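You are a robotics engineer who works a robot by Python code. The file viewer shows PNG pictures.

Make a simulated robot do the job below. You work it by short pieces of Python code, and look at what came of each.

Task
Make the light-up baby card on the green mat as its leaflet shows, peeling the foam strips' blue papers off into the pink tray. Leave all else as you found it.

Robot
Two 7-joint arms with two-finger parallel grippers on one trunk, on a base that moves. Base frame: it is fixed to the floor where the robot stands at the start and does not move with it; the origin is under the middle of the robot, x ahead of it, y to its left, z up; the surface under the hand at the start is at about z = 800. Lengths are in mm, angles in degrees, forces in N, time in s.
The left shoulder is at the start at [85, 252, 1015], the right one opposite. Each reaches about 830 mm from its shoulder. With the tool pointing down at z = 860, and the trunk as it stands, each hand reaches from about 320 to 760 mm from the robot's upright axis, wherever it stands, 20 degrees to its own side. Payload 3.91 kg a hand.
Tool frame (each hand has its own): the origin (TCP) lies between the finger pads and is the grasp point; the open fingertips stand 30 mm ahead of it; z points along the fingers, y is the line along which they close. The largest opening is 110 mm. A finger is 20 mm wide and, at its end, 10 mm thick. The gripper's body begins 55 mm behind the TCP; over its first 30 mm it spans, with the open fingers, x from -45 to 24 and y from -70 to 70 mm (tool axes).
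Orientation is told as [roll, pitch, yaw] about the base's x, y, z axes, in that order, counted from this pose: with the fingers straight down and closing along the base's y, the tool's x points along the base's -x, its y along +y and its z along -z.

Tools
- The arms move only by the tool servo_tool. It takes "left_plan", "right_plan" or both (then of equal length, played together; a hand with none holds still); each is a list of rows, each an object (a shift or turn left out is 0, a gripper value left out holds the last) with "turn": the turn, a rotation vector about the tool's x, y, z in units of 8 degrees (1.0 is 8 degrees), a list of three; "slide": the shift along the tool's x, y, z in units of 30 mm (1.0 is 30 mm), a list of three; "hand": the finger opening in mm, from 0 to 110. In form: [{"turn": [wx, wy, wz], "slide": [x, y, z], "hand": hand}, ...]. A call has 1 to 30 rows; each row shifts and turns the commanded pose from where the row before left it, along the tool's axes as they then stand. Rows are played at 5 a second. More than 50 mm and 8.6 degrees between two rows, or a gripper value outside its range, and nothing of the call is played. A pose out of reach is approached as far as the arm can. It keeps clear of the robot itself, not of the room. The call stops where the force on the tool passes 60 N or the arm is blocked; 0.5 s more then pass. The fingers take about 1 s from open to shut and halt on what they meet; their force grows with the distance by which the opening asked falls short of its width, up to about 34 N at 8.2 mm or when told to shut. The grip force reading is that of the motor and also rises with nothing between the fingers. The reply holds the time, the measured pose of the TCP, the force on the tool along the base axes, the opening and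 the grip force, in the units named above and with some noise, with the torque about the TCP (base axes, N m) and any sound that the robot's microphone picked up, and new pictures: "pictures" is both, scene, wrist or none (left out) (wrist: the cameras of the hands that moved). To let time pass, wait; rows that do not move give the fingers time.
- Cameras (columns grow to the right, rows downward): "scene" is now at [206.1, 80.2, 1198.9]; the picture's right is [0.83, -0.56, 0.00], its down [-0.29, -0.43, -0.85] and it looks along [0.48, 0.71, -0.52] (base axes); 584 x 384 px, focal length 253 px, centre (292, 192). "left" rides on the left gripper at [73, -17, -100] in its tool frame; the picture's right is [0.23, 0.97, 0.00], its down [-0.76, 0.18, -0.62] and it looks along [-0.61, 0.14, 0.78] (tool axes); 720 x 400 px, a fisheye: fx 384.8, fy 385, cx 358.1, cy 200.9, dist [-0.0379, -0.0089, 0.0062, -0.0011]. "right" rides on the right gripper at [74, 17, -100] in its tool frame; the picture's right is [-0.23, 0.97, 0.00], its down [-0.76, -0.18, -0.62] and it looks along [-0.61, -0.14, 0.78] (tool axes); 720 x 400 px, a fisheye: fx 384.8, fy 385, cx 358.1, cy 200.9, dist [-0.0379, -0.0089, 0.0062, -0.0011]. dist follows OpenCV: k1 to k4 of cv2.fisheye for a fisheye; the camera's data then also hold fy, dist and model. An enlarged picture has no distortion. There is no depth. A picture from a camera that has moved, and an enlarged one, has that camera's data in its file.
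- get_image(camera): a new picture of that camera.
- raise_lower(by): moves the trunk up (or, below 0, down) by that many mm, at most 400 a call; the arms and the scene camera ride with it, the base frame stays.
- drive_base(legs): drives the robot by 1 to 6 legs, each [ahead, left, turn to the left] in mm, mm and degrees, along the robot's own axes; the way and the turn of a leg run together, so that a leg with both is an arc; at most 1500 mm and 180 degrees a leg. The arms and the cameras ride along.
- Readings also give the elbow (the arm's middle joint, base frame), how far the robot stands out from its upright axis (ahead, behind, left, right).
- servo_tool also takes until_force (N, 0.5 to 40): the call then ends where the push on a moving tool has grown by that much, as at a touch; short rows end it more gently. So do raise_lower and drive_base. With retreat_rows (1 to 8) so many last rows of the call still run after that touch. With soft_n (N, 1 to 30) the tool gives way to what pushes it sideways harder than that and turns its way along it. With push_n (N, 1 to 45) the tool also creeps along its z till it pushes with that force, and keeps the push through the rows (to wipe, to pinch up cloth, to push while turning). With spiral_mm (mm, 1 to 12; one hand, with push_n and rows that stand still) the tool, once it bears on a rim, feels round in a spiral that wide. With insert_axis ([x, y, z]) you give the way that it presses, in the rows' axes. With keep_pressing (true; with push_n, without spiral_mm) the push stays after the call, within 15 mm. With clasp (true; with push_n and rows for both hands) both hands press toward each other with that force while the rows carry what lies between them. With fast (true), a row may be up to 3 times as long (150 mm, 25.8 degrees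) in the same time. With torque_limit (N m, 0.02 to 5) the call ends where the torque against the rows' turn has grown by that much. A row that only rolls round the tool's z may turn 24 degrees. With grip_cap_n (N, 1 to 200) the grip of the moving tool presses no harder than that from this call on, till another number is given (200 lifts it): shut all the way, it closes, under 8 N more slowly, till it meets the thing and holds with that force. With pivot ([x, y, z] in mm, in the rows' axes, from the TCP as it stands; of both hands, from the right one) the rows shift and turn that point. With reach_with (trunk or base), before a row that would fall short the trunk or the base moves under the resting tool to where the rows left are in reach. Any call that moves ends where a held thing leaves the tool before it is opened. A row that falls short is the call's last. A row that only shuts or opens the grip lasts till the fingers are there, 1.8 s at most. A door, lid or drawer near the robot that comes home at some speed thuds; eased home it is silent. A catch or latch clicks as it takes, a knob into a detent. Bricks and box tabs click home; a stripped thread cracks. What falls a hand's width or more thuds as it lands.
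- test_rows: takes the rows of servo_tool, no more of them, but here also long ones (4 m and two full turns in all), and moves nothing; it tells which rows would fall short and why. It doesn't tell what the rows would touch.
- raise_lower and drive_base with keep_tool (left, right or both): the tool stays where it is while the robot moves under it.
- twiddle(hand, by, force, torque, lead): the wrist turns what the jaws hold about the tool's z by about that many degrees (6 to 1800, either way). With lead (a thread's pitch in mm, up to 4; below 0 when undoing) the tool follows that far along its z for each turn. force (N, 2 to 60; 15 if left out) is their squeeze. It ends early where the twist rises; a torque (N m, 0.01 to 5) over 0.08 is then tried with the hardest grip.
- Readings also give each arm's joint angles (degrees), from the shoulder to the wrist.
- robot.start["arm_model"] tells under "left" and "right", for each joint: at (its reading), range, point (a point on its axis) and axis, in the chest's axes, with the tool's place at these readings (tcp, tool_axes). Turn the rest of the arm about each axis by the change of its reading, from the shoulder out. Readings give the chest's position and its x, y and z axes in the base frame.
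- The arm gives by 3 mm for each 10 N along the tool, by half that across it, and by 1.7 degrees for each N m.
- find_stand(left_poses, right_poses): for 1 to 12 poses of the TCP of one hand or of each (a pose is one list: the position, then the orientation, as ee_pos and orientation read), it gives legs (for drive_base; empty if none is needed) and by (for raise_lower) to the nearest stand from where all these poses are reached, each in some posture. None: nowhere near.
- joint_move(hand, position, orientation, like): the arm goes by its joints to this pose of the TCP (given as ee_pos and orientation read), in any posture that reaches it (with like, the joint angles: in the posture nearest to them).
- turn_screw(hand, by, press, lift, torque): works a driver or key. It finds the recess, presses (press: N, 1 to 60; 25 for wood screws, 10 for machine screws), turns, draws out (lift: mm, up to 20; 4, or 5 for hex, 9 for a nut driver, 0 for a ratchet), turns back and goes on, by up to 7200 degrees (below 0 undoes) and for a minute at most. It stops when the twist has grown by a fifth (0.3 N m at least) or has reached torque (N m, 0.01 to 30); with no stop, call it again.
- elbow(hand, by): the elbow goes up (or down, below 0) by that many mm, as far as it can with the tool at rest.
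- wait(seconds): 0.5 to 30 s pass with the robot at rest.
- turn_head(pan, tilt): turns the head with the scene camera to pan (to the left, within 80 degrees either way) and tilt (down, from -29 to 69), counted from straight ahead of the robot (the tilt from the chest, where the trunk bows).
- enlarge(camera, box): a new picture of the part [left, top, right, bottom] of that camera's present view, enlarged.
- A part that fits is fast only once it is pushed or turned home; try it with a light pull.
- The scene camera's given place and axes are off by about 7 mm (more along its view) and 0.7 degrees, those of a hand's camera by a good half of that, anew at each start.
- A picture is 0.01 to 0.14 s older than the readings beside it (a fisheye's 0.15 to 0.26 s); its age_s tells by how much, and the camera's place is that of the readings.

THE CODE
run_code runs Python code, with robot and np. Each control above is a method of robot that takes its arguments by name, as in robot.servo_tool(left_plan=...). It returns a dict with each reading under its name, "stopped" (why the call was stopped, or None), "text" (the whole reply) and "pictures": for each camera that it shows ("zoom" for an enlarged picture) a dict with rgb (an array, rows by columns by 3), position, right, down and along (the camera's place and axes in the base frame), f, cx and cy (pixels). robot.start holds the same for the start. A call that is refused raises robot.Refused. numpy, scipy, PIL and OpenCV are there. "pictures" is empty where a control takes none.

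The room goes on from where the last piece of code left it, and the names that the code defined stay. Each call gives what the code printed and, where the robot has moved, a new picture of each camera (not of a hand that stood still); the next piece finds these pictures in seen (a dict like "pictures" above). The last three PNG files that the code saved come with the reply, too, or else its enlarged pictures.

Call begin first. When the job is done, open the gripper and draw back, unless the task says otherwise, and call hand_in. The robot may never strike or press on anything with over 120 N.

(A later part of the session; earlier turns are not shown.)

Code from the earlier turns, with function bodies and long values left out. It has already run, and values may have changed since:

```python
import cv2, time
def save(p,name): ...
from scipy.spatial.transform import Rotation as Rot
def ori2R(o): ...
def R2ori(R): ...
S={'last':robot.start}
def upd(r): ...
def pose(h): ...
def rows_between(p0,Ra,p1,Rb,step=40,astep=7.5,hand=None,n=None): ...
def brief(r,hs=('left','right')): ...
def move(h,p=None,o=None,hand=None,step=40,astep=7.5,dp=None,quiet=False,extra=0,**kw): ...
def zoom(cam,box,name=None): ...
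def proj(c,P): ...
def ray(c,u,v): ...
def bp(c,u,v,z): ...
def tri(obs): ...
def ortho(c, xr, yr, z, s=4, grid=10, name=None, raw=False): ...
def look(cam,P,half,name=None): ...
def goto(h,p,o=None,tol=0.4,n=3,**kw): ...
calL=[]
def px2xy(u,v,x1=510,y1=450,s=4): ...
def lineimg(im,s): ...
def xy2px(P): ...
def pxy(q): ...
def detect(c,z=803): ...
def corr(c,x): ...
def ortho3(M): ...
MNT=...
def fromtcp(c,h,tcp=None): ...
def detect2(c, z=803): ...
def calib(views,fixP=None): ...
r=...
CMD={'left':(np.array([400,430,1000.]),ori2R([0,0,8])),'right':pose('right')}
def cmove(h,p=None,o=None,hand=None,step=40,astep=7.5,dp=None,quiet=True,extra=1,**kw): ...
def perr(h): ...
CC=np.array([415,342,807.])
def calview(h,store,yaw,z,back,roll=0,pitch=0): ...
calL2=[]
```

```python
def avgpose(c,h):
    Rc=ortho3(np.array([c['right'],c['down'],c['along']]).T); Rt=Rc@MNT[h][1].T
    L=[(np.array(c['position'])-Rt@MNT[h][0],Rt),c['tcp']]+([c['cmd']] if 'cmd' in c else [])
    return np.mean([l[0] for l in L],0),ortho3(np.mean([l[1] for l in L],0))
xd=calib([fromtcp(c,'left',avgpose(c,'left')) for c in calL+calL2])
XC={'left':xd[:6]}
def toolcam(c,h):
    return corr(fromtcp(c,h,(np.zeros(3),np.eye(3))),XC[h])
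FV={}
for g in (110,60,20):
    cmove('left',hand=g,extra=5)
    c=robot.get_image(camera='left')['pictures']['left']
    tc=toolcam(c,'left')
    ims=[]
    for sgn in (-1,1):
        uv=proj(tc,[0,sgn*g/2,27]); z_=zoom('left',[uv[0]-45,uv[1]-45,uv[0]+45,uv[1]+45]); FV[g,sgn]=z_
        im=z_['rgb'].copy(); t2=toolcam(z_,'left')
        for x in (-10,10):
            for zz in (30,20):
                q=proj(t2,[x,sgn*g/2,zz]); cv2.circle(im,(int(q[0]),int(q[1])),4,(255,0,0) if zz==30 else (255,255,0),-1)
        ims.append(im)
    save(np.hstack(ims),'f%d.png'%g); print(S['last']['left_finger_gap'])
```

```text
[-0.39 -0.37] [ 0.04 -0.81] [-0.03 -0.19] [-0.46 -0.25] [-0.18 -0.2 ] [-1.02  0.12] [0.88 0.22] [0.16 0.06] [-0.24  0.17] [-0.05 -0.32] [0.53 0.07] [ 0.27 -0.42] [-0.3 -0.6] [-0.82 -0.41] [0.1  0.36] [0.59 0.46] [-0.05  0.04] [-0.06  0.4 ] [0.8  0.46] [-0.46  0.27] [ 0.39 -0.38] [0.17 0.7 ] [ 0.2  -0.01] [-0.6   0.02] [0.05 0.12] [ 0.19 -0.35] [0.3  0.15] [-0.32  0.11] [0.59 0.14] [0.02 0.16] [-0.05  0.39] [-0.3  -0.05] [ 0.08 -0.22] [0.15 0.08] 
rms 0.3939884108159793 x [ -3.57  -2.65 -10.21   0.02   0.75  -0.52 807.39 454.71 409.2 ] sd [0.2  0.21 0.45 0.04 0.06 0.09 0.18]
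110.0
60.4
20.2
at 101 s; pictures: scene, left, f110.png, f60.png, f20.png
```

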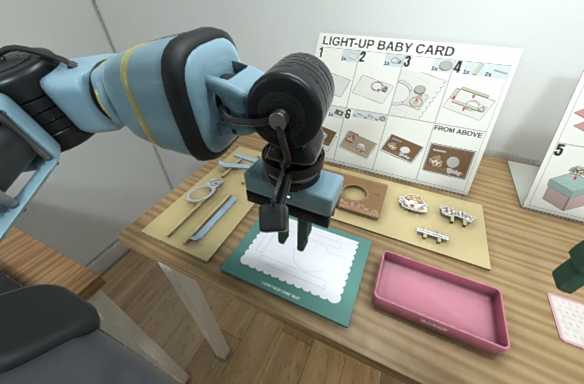

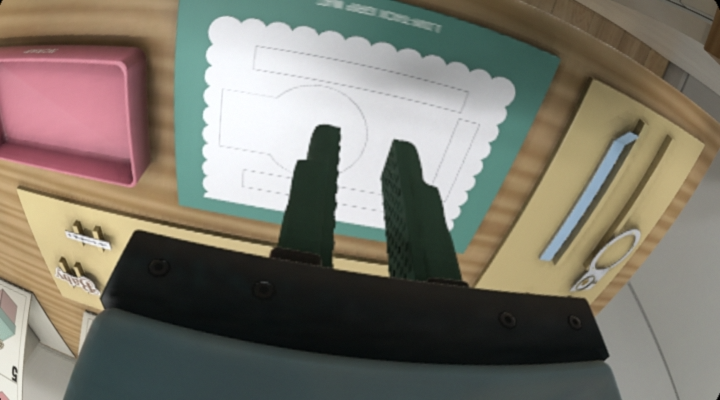

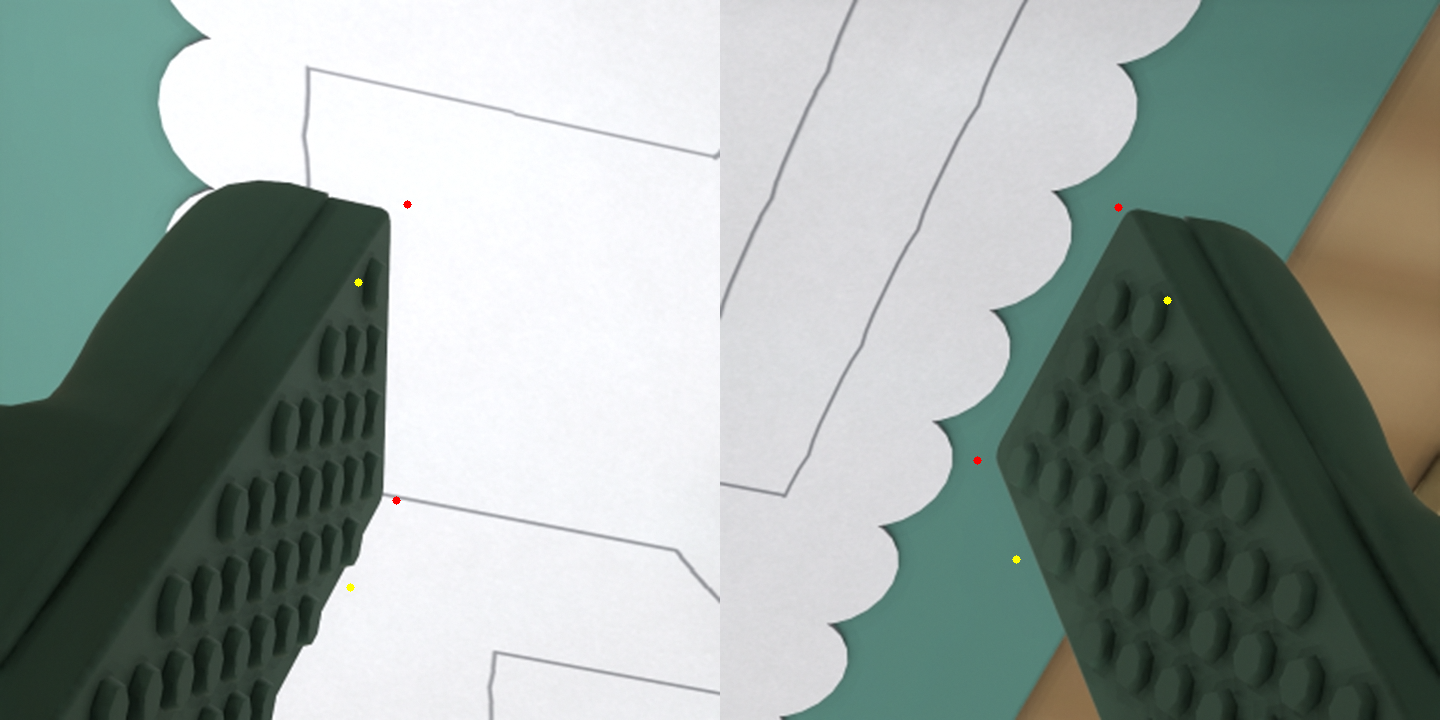

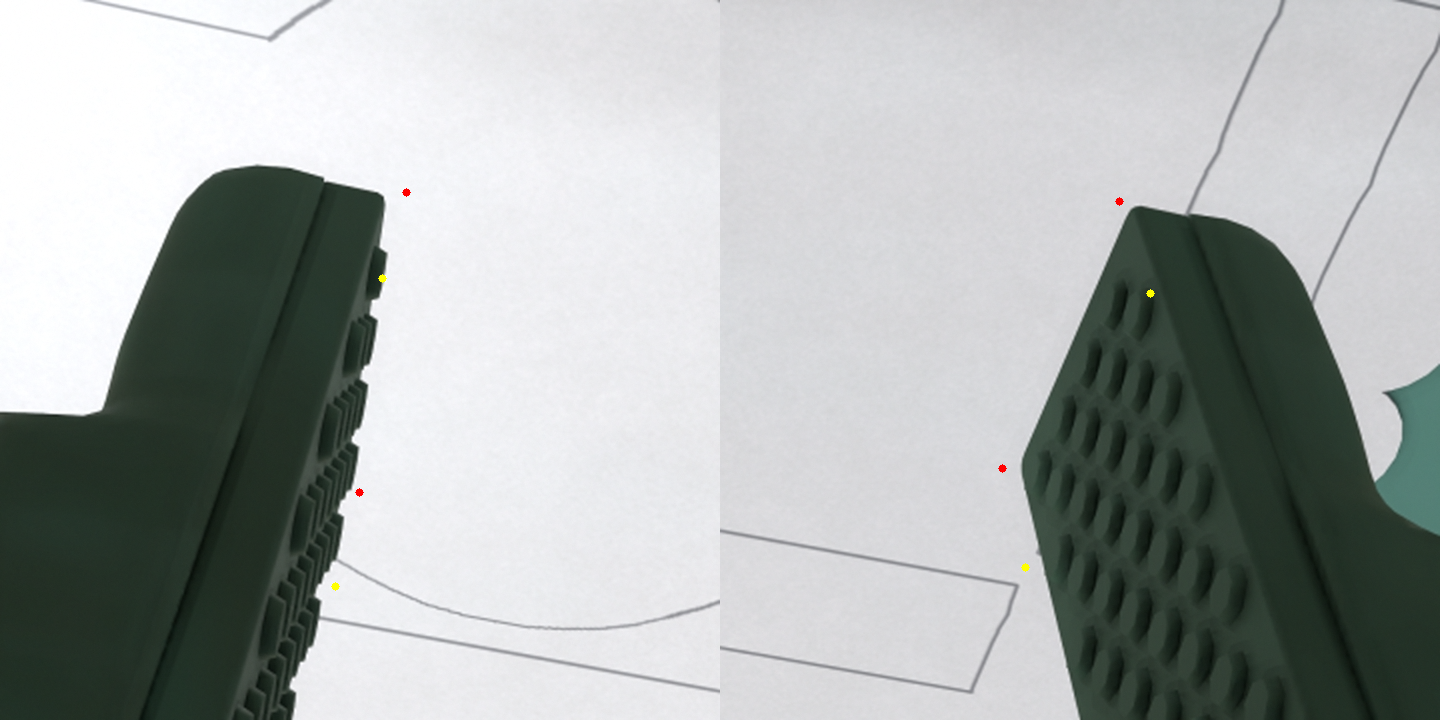

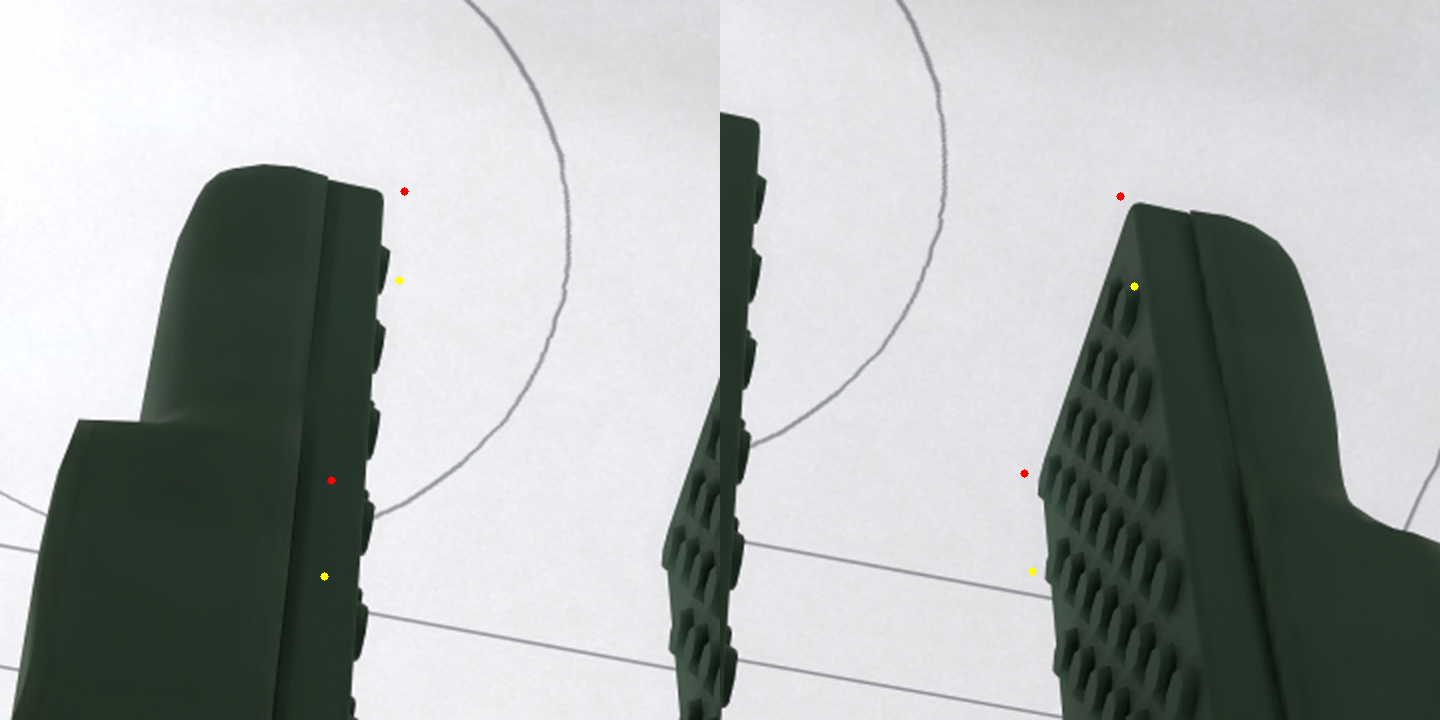

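```python
PC=np.c_[xd[7:].reshape(-1,2),np.full(12,xd[6])]
d=(PC[0]-PC[1]+PC[3]-PC[2]+PC[4]-PC[5]+PC[7]-PC[6])[:2]
TH=np.degrees(np.arctan2(d[1],d[0]))-90
O=np.r_[PC[:8,:2].mean(0),0]
RT=Rot.from_euler('z',TH,degrees=True).as_matrix()
def W(P): return O+np.asarray(P,float)@RT.T     # card frame -> base
def T(P): return (np.asarray(P,float)-O)@RT
print(TH,O); print(np.round(T(PC),2))
def RY(yaw,roll=0,pitch=0): return RT@Rot.from_euler('z',yaw,degrees=True).as_matrix()@ori2R([roll,pitch,0])
def toT(c):
    d=dict(c); d['position']=T(c['position'])
    for k in ('right','down','along'): d[k]=np.array(c[k])@RT
    return d
def fix(c,h):
    c['tcp']=pose(h); c['cmd']=CMD[h]; c['h']=h
    ap=avgpose(c,h); d=toT(corr(fromtcp(c,h,ap),XC[h])); d['tp']=T(ap[0]); d['tR']=RT.T@ap[1]
    return d
def snap(h,P,half,name=None):
    c=robot.get_image(camera=h)['pictures'][h]; cf=fix(c,h)
    P=np.array(P,float); uv=proj(cf,P); hh=c['f']*half/np.linalg.norm(P-cf['position'])
    box=[max(0,uv[0]-hh),max(0,uv[1]-hh),min(720,uv[0]+hh),min(400,uv[1]+hh)]
    return fix(zoom(h,box,name),h)
def tmove(h,p,yaw=None,roll=0,pitch=0,**kw):
    return cmove(h,W(p),None if yaw is None else RY(yaw,roll,pitch),**kw)
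def tpos(h): return np.round(T(pose(h)[0]),1)
def nopic(): save(np.zeros((8,8,3),np.uint8),'n.png')
cmove('left',hand=110)
tmove('left',[-40,0,930],0,extra=3)
c=snap('left',[0,0,807],100)
ortho(c,(-80,80),(-110,110),807.4,s=5,name='a.png');
```

```text
8.645694398473509 [415.86332941 342.20538943   0.        ]
[[ 48.48  60.4  807.39]
 [ 48.43 -60.39 807.39]
 [ 34.55 -60.8  807.39]
 [ 34.59  60.8  807.39]
 [-34.59  60.7  807.39]
 [-34.56 -60.74 807.39]
 [-48.42 -60.4  807.39]
 [-48.47  60.44 807.39]
 [ 30.42  75.03 807.39]
 [ 30.44  61.15 807.39]
 [-30.59  61.13 807.39]
 [-30.61  75.01 807.39]]
at 103 s; pictures: scene, left, a.png
```

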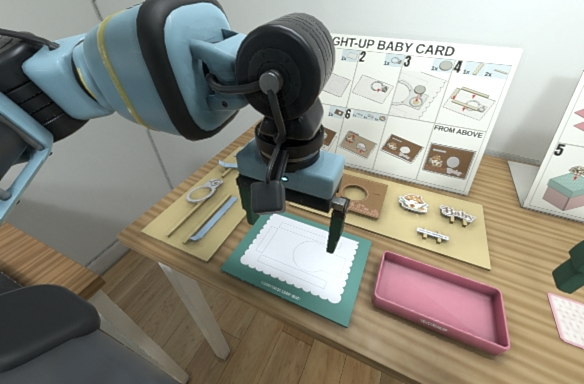

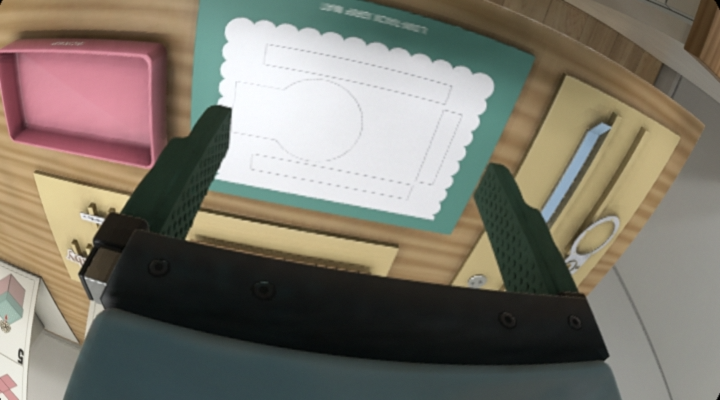

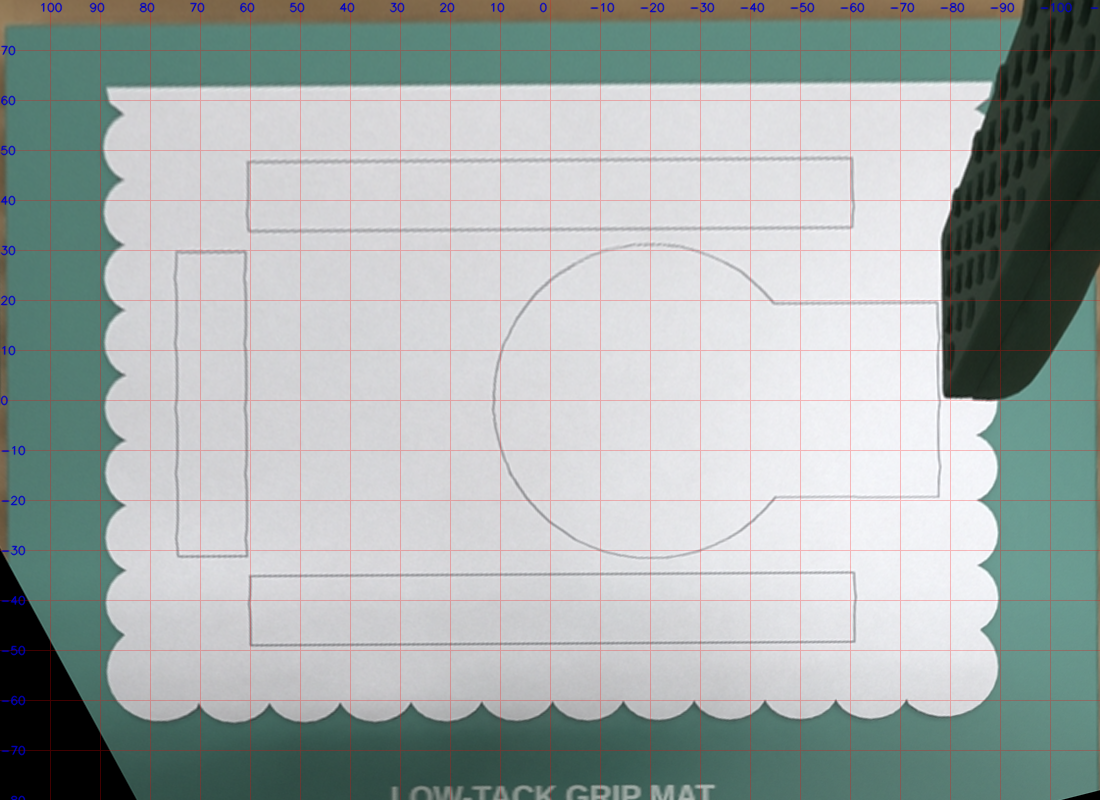

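```python
tmove('left',[0,235,930],0,extra=3)
A1=snap('left',[55,235,810],90)
ortho(A1,(-60,130),(140,320),810,s=5,name='a.png')
tmove('left',[110,235,930],0,extra=3)
A2=snap('left',[175,235,810],85)
ortho(A2,(110,240),(140,320),810,s=5,name='b.png');
```

```text
at 107 s; pictures: scene, left, a.png, b.png
```

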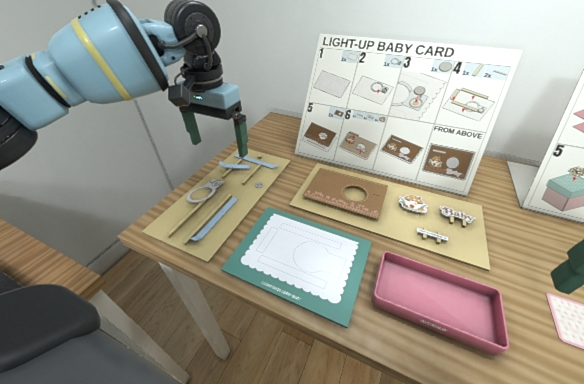

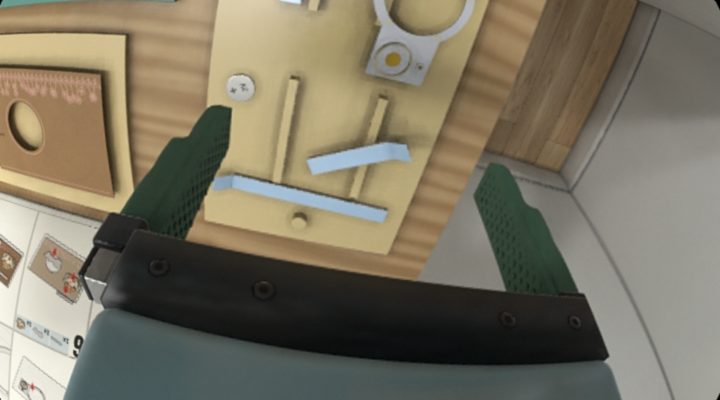

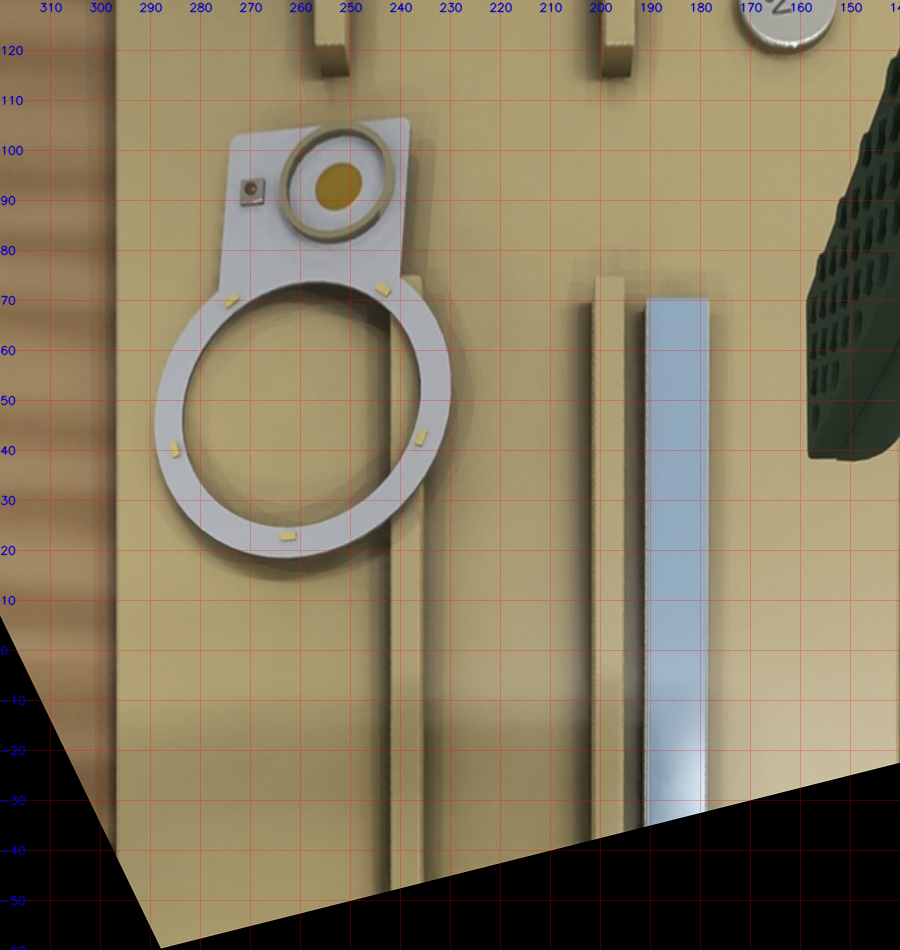

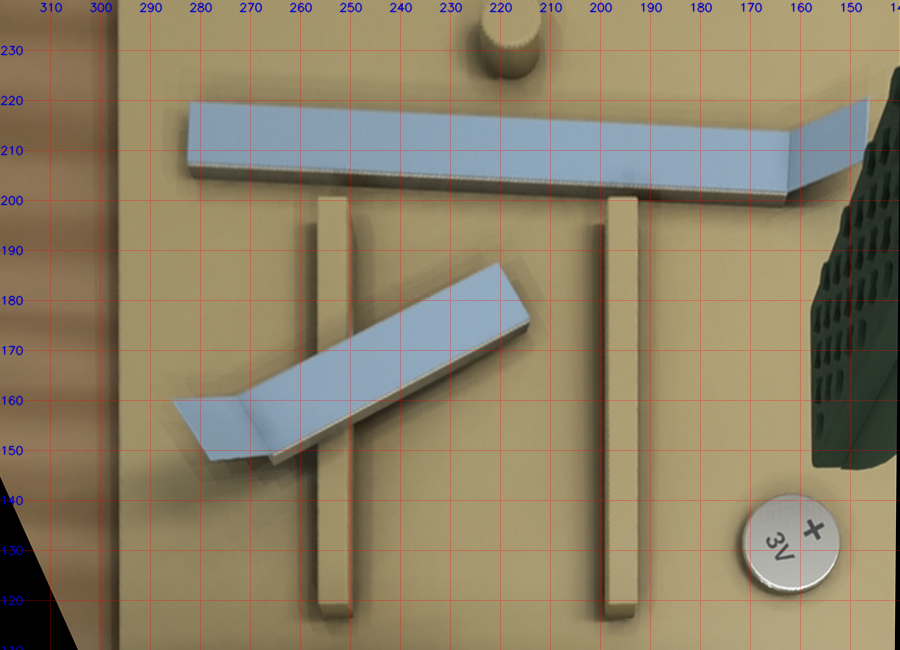

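```python
tmove('left',[60,225,900],90,extra=3)
B1=snap('left',[62,258,810],55,'a.png')
print(S['last']['left_joint angles'],S['last']['left_elbow'])
tmove('left',[90,257,900],180,extra=3)
B2=snap('left',[62,258,810],55,'b.png')
print(S['last']['left_joint angles'],S['last']['left_elbow'])
```

```text
[129.2, 60.2, -83.1, 99.2, -86.1, 100.3, -49.8] [164.9, 704.2, 1033.5]
[128.8, 58.4, -83.9, 89.0, -87.8, 99.7, 31.3] [174.8, 700.1, 1039.4]
at 113 s; pictures: scene, left, a.png, b.png
```

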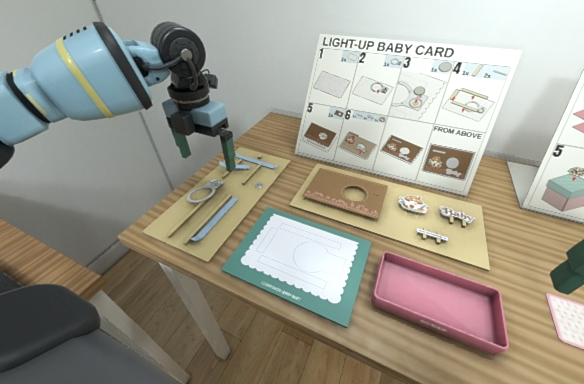

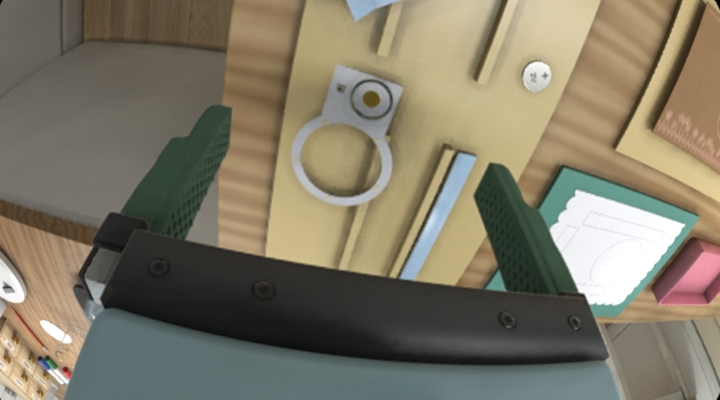

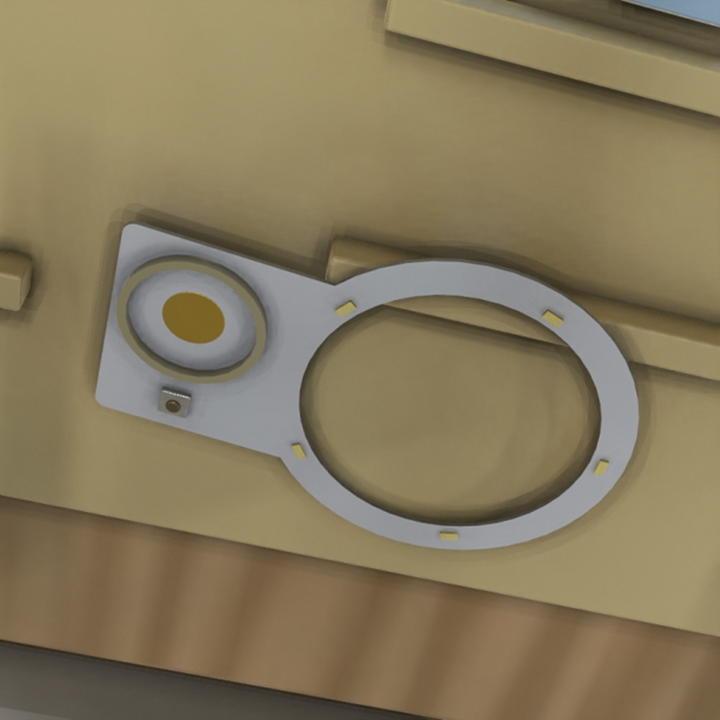

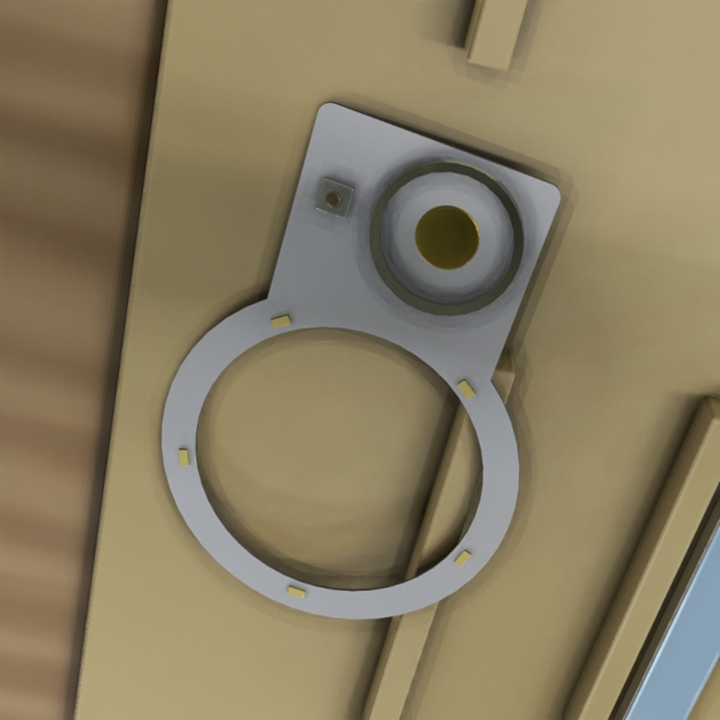

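```python
def o2uv(c,u,v,xr,yr,z,s=5): 
    return proj(c,[xr[1]-v/s,yr[1]-u/s,z])
oA=lambda u,v: (A1,*o2uv(A1,u,v,(-60,130),(140,320),810))
pts={'led_nearL':[oA(231,300),(B1,299,451),(B2,280,321)],
'led_L':[oA(174,449),(B1,449,536),(B2,183,457)],
'led_far':[oA(288,536),(B1,601,467),(B2,296,592)],
'led_R':[oA(421,437),(B1,552,318),(B2,463,558)],
'led_nearR':[oA(382,289),(B1,345,308),(B2,466,388)],
'gold':[oA(338,186),(B1,193,318),(B2,447,237)],
'btn':[oA(251,189),(B1,173,407),(B2,333,199)],
'neckL':[oA(219,290),(B1,281,457),(B2,269,299)],
'neckR':[oA(400,277),(B1,336,285),(B2,492,379)],
'cornL':[oA(230,135),(B1,95,404),(B2,321,100)],
'cornR':[oA(411,116),(B1,124,222),(B2,564,186)]}
Q={}
for k,o in pts.items():
    Q[k],res=tri(o); print(k,np.round(Q[k],1),res)
def plane(P):
    P=np.array(P); m=P.mean(0); n=np.linalg.svd(P-m)[2][2]; n*=np.sign(n[2]); return m,n
m,n=plane([Q[k] for k in ('neckL','neckR','cornL','cornR','gold')]); print(m,n,np.degrees(np.arcsin(n[:2])))
m2,n2=plane([Q[k] for k in Q if k.startswith('led')]); print(m2,n2,np.degrees(np.arcsin(n2[:2])))
# rail2 end top corners
print(tri([oA(315,44),(B2,471,64)]),tri([oA(348,45),(B2,509,70)]))
print(tri([oA(321,75),(B2,464,46)]))
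```

```text
led_nearL [ 70.  273.7 810.3] [0.18 0.29 0.17]
led_L [ 40.6 285.2 809.8] [0.24 0.32 0.23]
led_far [ 20.6 261.2 815.4] [0.27 0.38 0.27]
led_R [ 37.9 235.  819.3] [0.26 0.36 0.21]
led_nearR [ 68.4 242.8 815.9] [0.19 0.3  0.19]
gold [ 91.  251.9 812.6] [0.16 0.3  0.19]
btn [ 91.9 269.8 810.8] [0.28 0.38 0.17]
neckL [ 72.8 276.3 809.2] [0.26 0.29 0.25]
neckR [ 70.8 239.3 815.9] [0.17 0.17 0.19]
cornL [104.9 274.5 807.9] [0.16 0.31 0.21]
cornR [103.2 237.5 814.5] [0.24 0.21 0.06]
[ 88.52736501 255.90219595 812.02933664] [0.05143849 0.17391476 0.98341636] [ 2.9485094  10.01551032]
[ 47.5124625  259.58453292 814.14320814] [0.05802483 0.18049111 0.98186357] [ 3.32644611 10.3983671 ]
(array([116.72233127, 255.82829597, 815.11600562]), array([0.21, 0.21])) (array([117.09509521, 249.94144285, 814.309133  ]), array([0.25, 0.25]))
(array([116.88614831, 256.26398363, 807.78755831]), array([0.06, 0.06]))
at 113 s; pictures: none, as the robot has not moved
```

```python
def reframe(c,o,R):
    d=dict(c); d['position']=(np.array(c['position'])-o)@R
    for k in ('right','down','along'): d[k]=np.array(c[k])@R
    return d
nb=(n+n2)/np.linalg.norm(n+n2)
e=(Q['cornL']+Q['cornR'])/2-Q['led_far']; e-=nb*(e@nb); e/=np.linalg.norm(e)
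Rb=np.array([e,np.cross(nb,e),nb]).T
ob=m2-nb*((m2-m)@nb)
print(ob,Rb,(m2-m)@nb)
ims=[ortho(reframe(c,ob,Rb),(-40,65),(-35,35),0,s=7) for c in (A1,B1,B2)]
save(np.hstack(ims),'a.png')
```

```text
[ 47.48592352 259.49860849 813.66673311] [[ 0.99713452  0.052222    0.05473227]
 [-0.06117027  0.98227115  0.17720491]
 [-0.04450793 -0.18004512  0.9826509 ]] 0.4848873879003898
at 113 s; pictures: a.png
```

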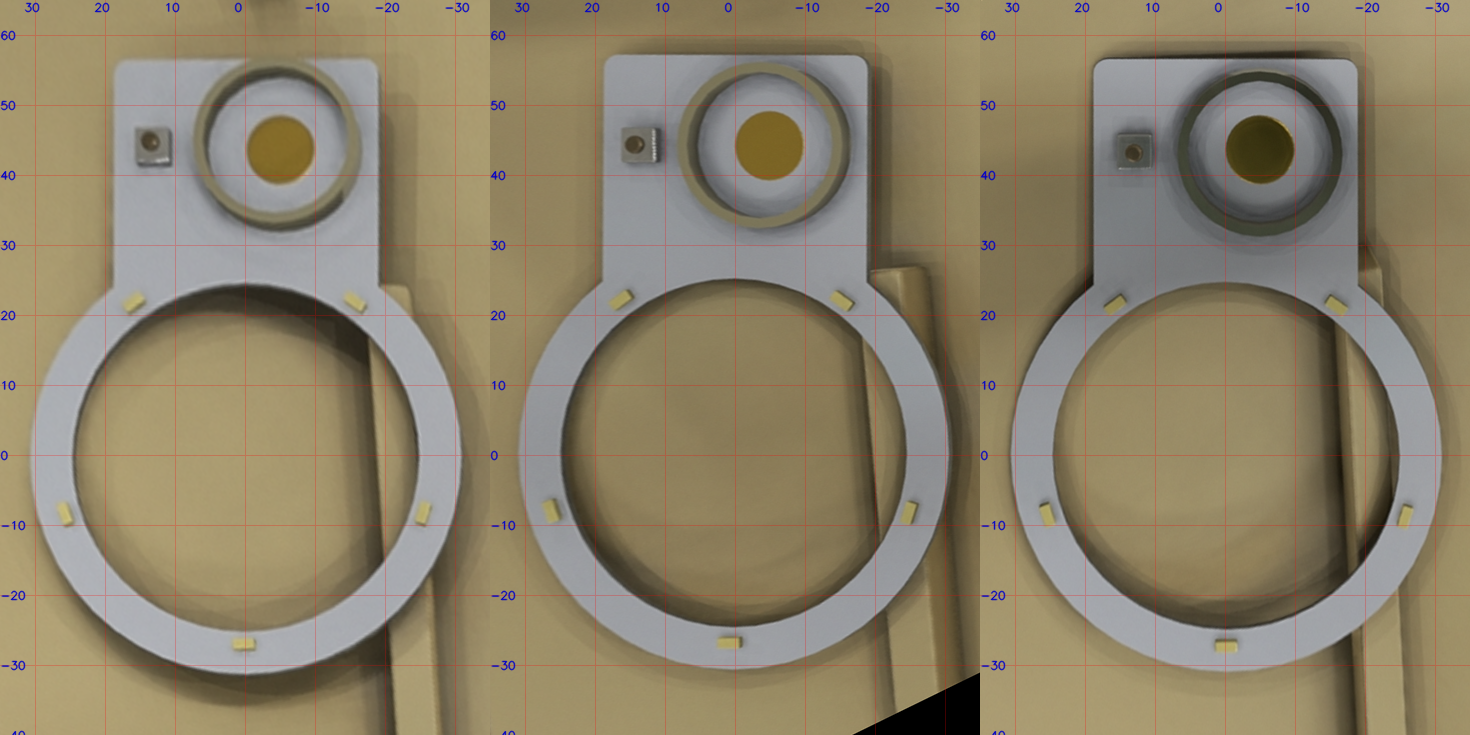

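```python
def touch(h,depth,f=2.0,step=1.0,d=None,quiet=False,**kw):
    p0,R=CMD[h]; d=np.array([0,0,-1.]) if d is None else np.array(d,float)/np.linalg.norm(d)
    n=int(np.ceil(depth/step)); assert n<=30
    rows=[{'slide':(R.T@d*depth/n/30).tolist()}]*n
    kw.setdefault('pictures','none')
    r=upd(robot.servo_tool(**{h+'_plan':rows},until_force=f,**kw))
    if r['stopped']:
        s=(pose(h)[0]-p0)@d; CMD[h]=(p0+d*s,R)
    else: CMD[h]=(p0+d*depth,R)
    if not quiet:
        print('touch',h,tpos(h),'F',r[h+'_force'],'T',r[h+'_torque'],'gap',r[h+'_finger_gap'],'stop',r['stopped'],[l for l in r['text'].split('\n') if 'sound' in l or 'heard' in l])
    return r
def meanF(h,s=0.6):
    r=upd(robot.wait(seconds=s)); return np.array(r[h+'_mean force'])
tmove('left',[95,175,880],90,hand=0)
tmove('left',[95,175,845],extra=2)
r=touch('left',14,2,0.5); print(r['text']); print(meanF('left'),tpos('left'))
tmove('left',[95,175,880])
tmove('left',[0,35,880])
tmove('left',[0,35,845],extra=2)
r=touch('left',14,2,0.5); print(meanF('left'),tpos('left'))
c=snap('left',[0,35,807],40,'a.png')
tmove('left',[0,35,880]); print(perr('left'))
```

```text
touch left [ 93.4 176.5 835.6] F [0.5, 0.1, 1.3] T [-0.02, -0.02, 0.0] gap 0.0 stop stopped in row 24 (left hand): the force on the tool changed by as much as was asked; the commanded pose now lies on the row's line, as far along as the tool got []
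t: 122.3
left_ee_pos: [481.7, 530.7, 835.6]
left_orientation: [-0.1, -0.1, 98.6]
left_force: [0.5, 0.1, 1.3]
left_torque: [-0.02, -0.02, 0.0]
left_finger_gap: 0.0
left_grasp_force: 27.2
left_joint angles: [122.6, 51.2, -85.0, 93.9, -91.3, 93.3, -46.9]
left_elbow: [211.8, 678.5, 1006.6]
right_ee_pos: [424.1, 10.9, 1000.5]
right_orientation: [0.3, -0.1, 8.1]
right_force: [0.0, 0.0, -1.6]
right_torque: [0.02, -0.02, -0.02]
right_finger_gap: 110.3
right_grasp_force: 0.0
right_joint angles: [141.7, 46.2, -77.7, 115.8, -68.2, 106.1, -106.0]
right_elbow: [359.0, -275.4, 1092.6]
left joints allow a turn about the tool's z of: [120.0, -220.0]
trunk travel left (down, up): [-275.0, 239.0]
robot x, y, heading: [-32.0, 146.3, 8.2]
stands out: [619.0, 319.0, 563.0, 541.0]
chest position: [37.6, 155.9, 1025.2]
chest axes: [[0.8119, 0.1157, -0.5722], [-0.1411, 0.99, 0.0], [0.5665, 0.0807, 0.8201]]
head pan, tilt: [24.9, 41.9]
stopped in row 24 (left hand): the force on the tool changed by as much as was asked; the commanded pose now lies on the row's line, as far along as the tool got
[-0.33 -0.04  0.08] [ 95.7 177.7 836. ]
touch left [  0.4  34.8 838.4] F [-0.5, -0.8, 0.3] T [-0.01, -0.02, -0.01] gap 0.0 stop stopped in row 16 (left hand): the force on the tool changed by as much as was asked; the commanded pose now lies on the row's line, as far along as the tool got []
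[-0.1   0.03  0.15] [  0.4  34.8 838.4]
(array([-0.9,  0.8,  0.6]), array([ 0.11, -0.08, -0.05]))
at 132 s; pictures: scene, left, a.png
```

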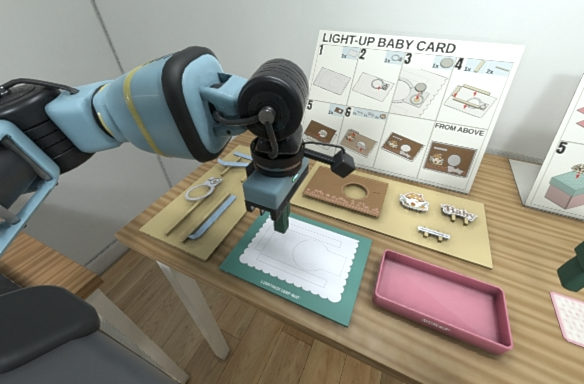

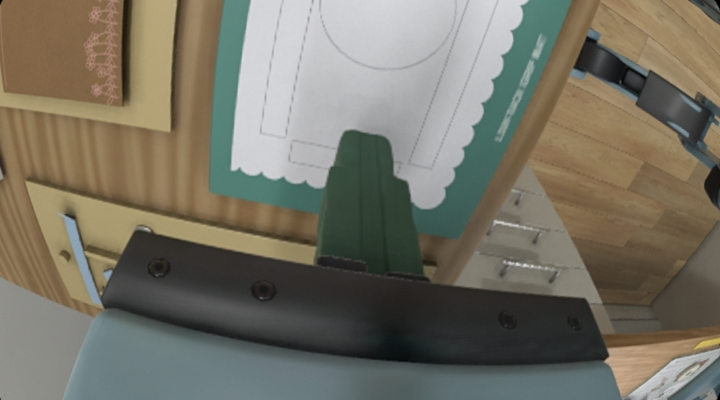

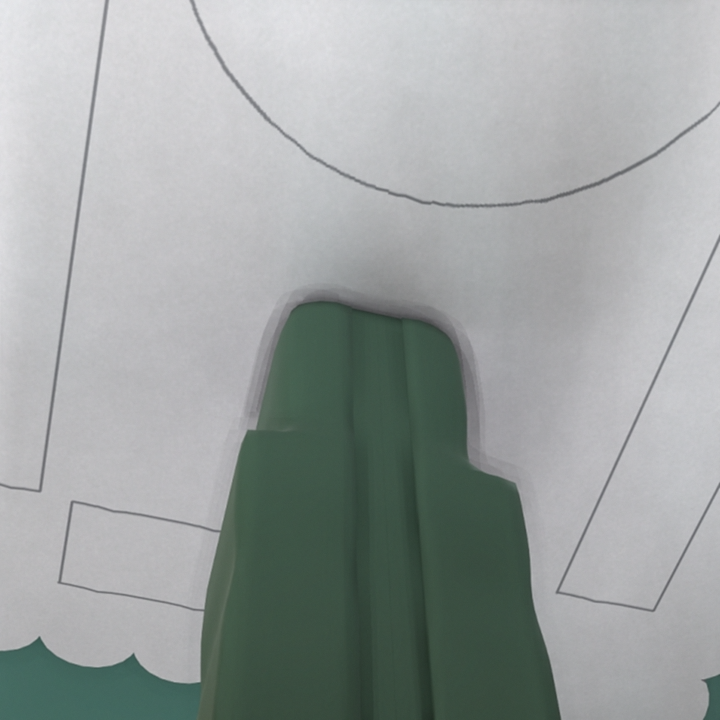

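```python
Rg=np.array([-Rb[:,1],-Rb[:,0],-Rb[:,2]]).T
pg=ob+Rb[:,0]*(-26.75)+nb*27
tmove('left',[20,200,900],90,hand=20)
cmove('left',W(pg+nb*25),RT@Rg,extra=2)
cmove('left',W(pg+nb*8),step=8,extra=3); print(perr('left'))
c=snap('left',ob+Rb[:,0]*10,50,'a.png')
ortho(reframe(c,ob,Rb),(-50,65),(-35,35),0,s=7,name='b.png');
print(np.round((c['tp']-ob)@Rb,2))
```

```text
(array([ 1.1, -1.5, -1.3]), array([-0.13, -0.01,  0.1 ]))
[-26.42  -0.65  34.28]
at 136 s; pictures: scene, left, a.png, b.png
```

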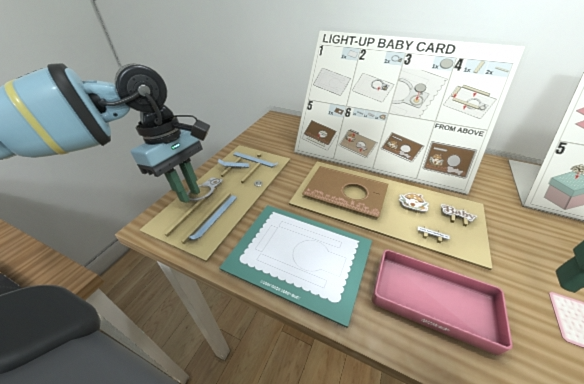

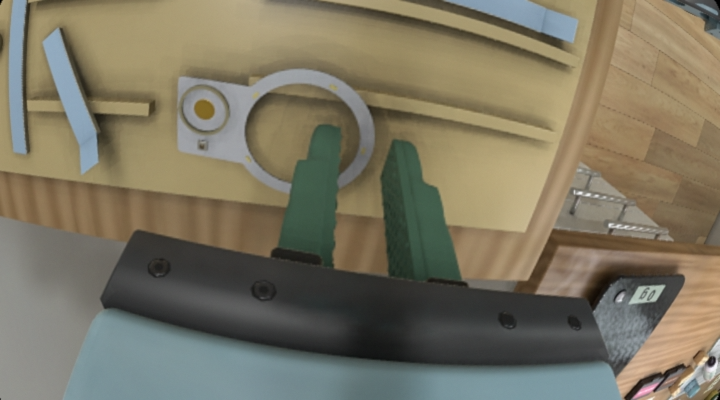

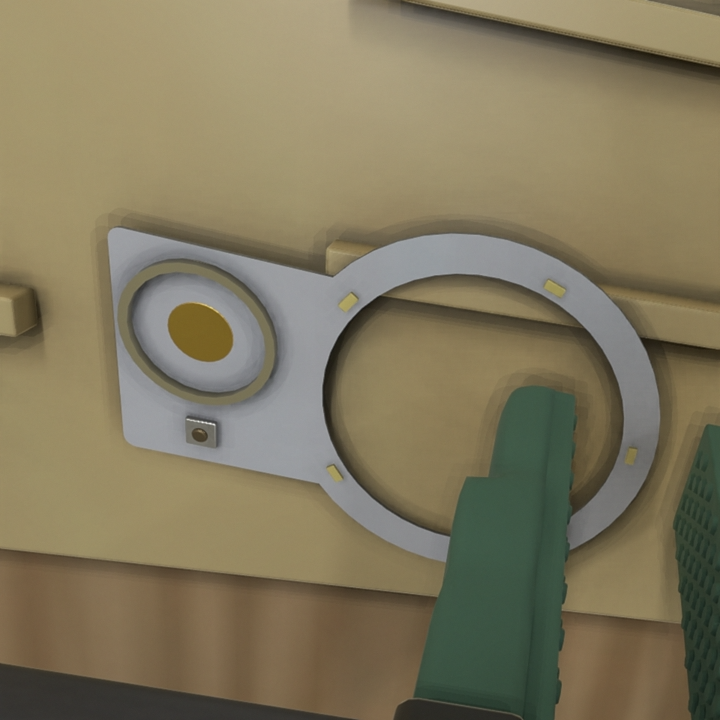

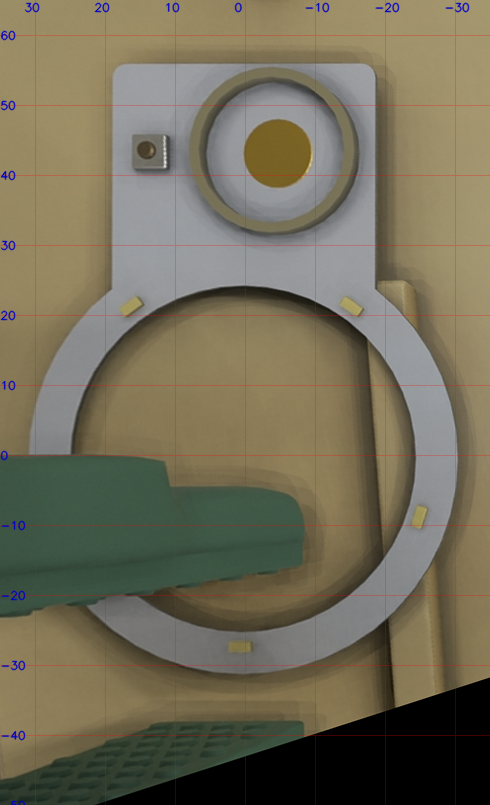

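```python
cmove('left',dp=RT@(Rb[:,0]*-0.8))
r=touch('left',7.7,2.5,1.0,d=RT@(-nb))
r=cmove('left',hand=0,grip_cap_n=8,extra=8,quiet=False)
c=snap('left',ob+Rb[:,0]*10,50,'a.png')
r=cmove('left',dp=RT@(nb*15),step=4,extra=2,quiet=False)
G1=snap('left',ob+Rb[:,0]*10+nb*15,50,'b.png')
```

```text
touch left [ 22.2 266.2 839.6] F [-0.1, 0.4, -1.0] T [0.02, 0.03, -0.01] gap 20.0 stop None []
t=141.4 stop=None
 left p=[397.7, 608.7, 839.5] o=[2.6, 10.5, 95.7] F=[-1.0, -0.1, 0.0] T=[0.02, 0.02, 0.01] gap=7.6 gf=5.9
  | left joints allow a turn about the tool's z of: [110.0, -230.0]
t=142.7 stop=None
 left p=[397.7, 611.5, 854.6] o=[2.6, 10.6, 95.7] F=[0.3, -0.3, -0.6] T=[0.01, 0.02, 0.03] gap=7.6 gf=5.5
  | left joints allow a turn about the tool's z of: [110.0, -230.0]
at 143 s; pictures: scene, left, a.png, b.png
```

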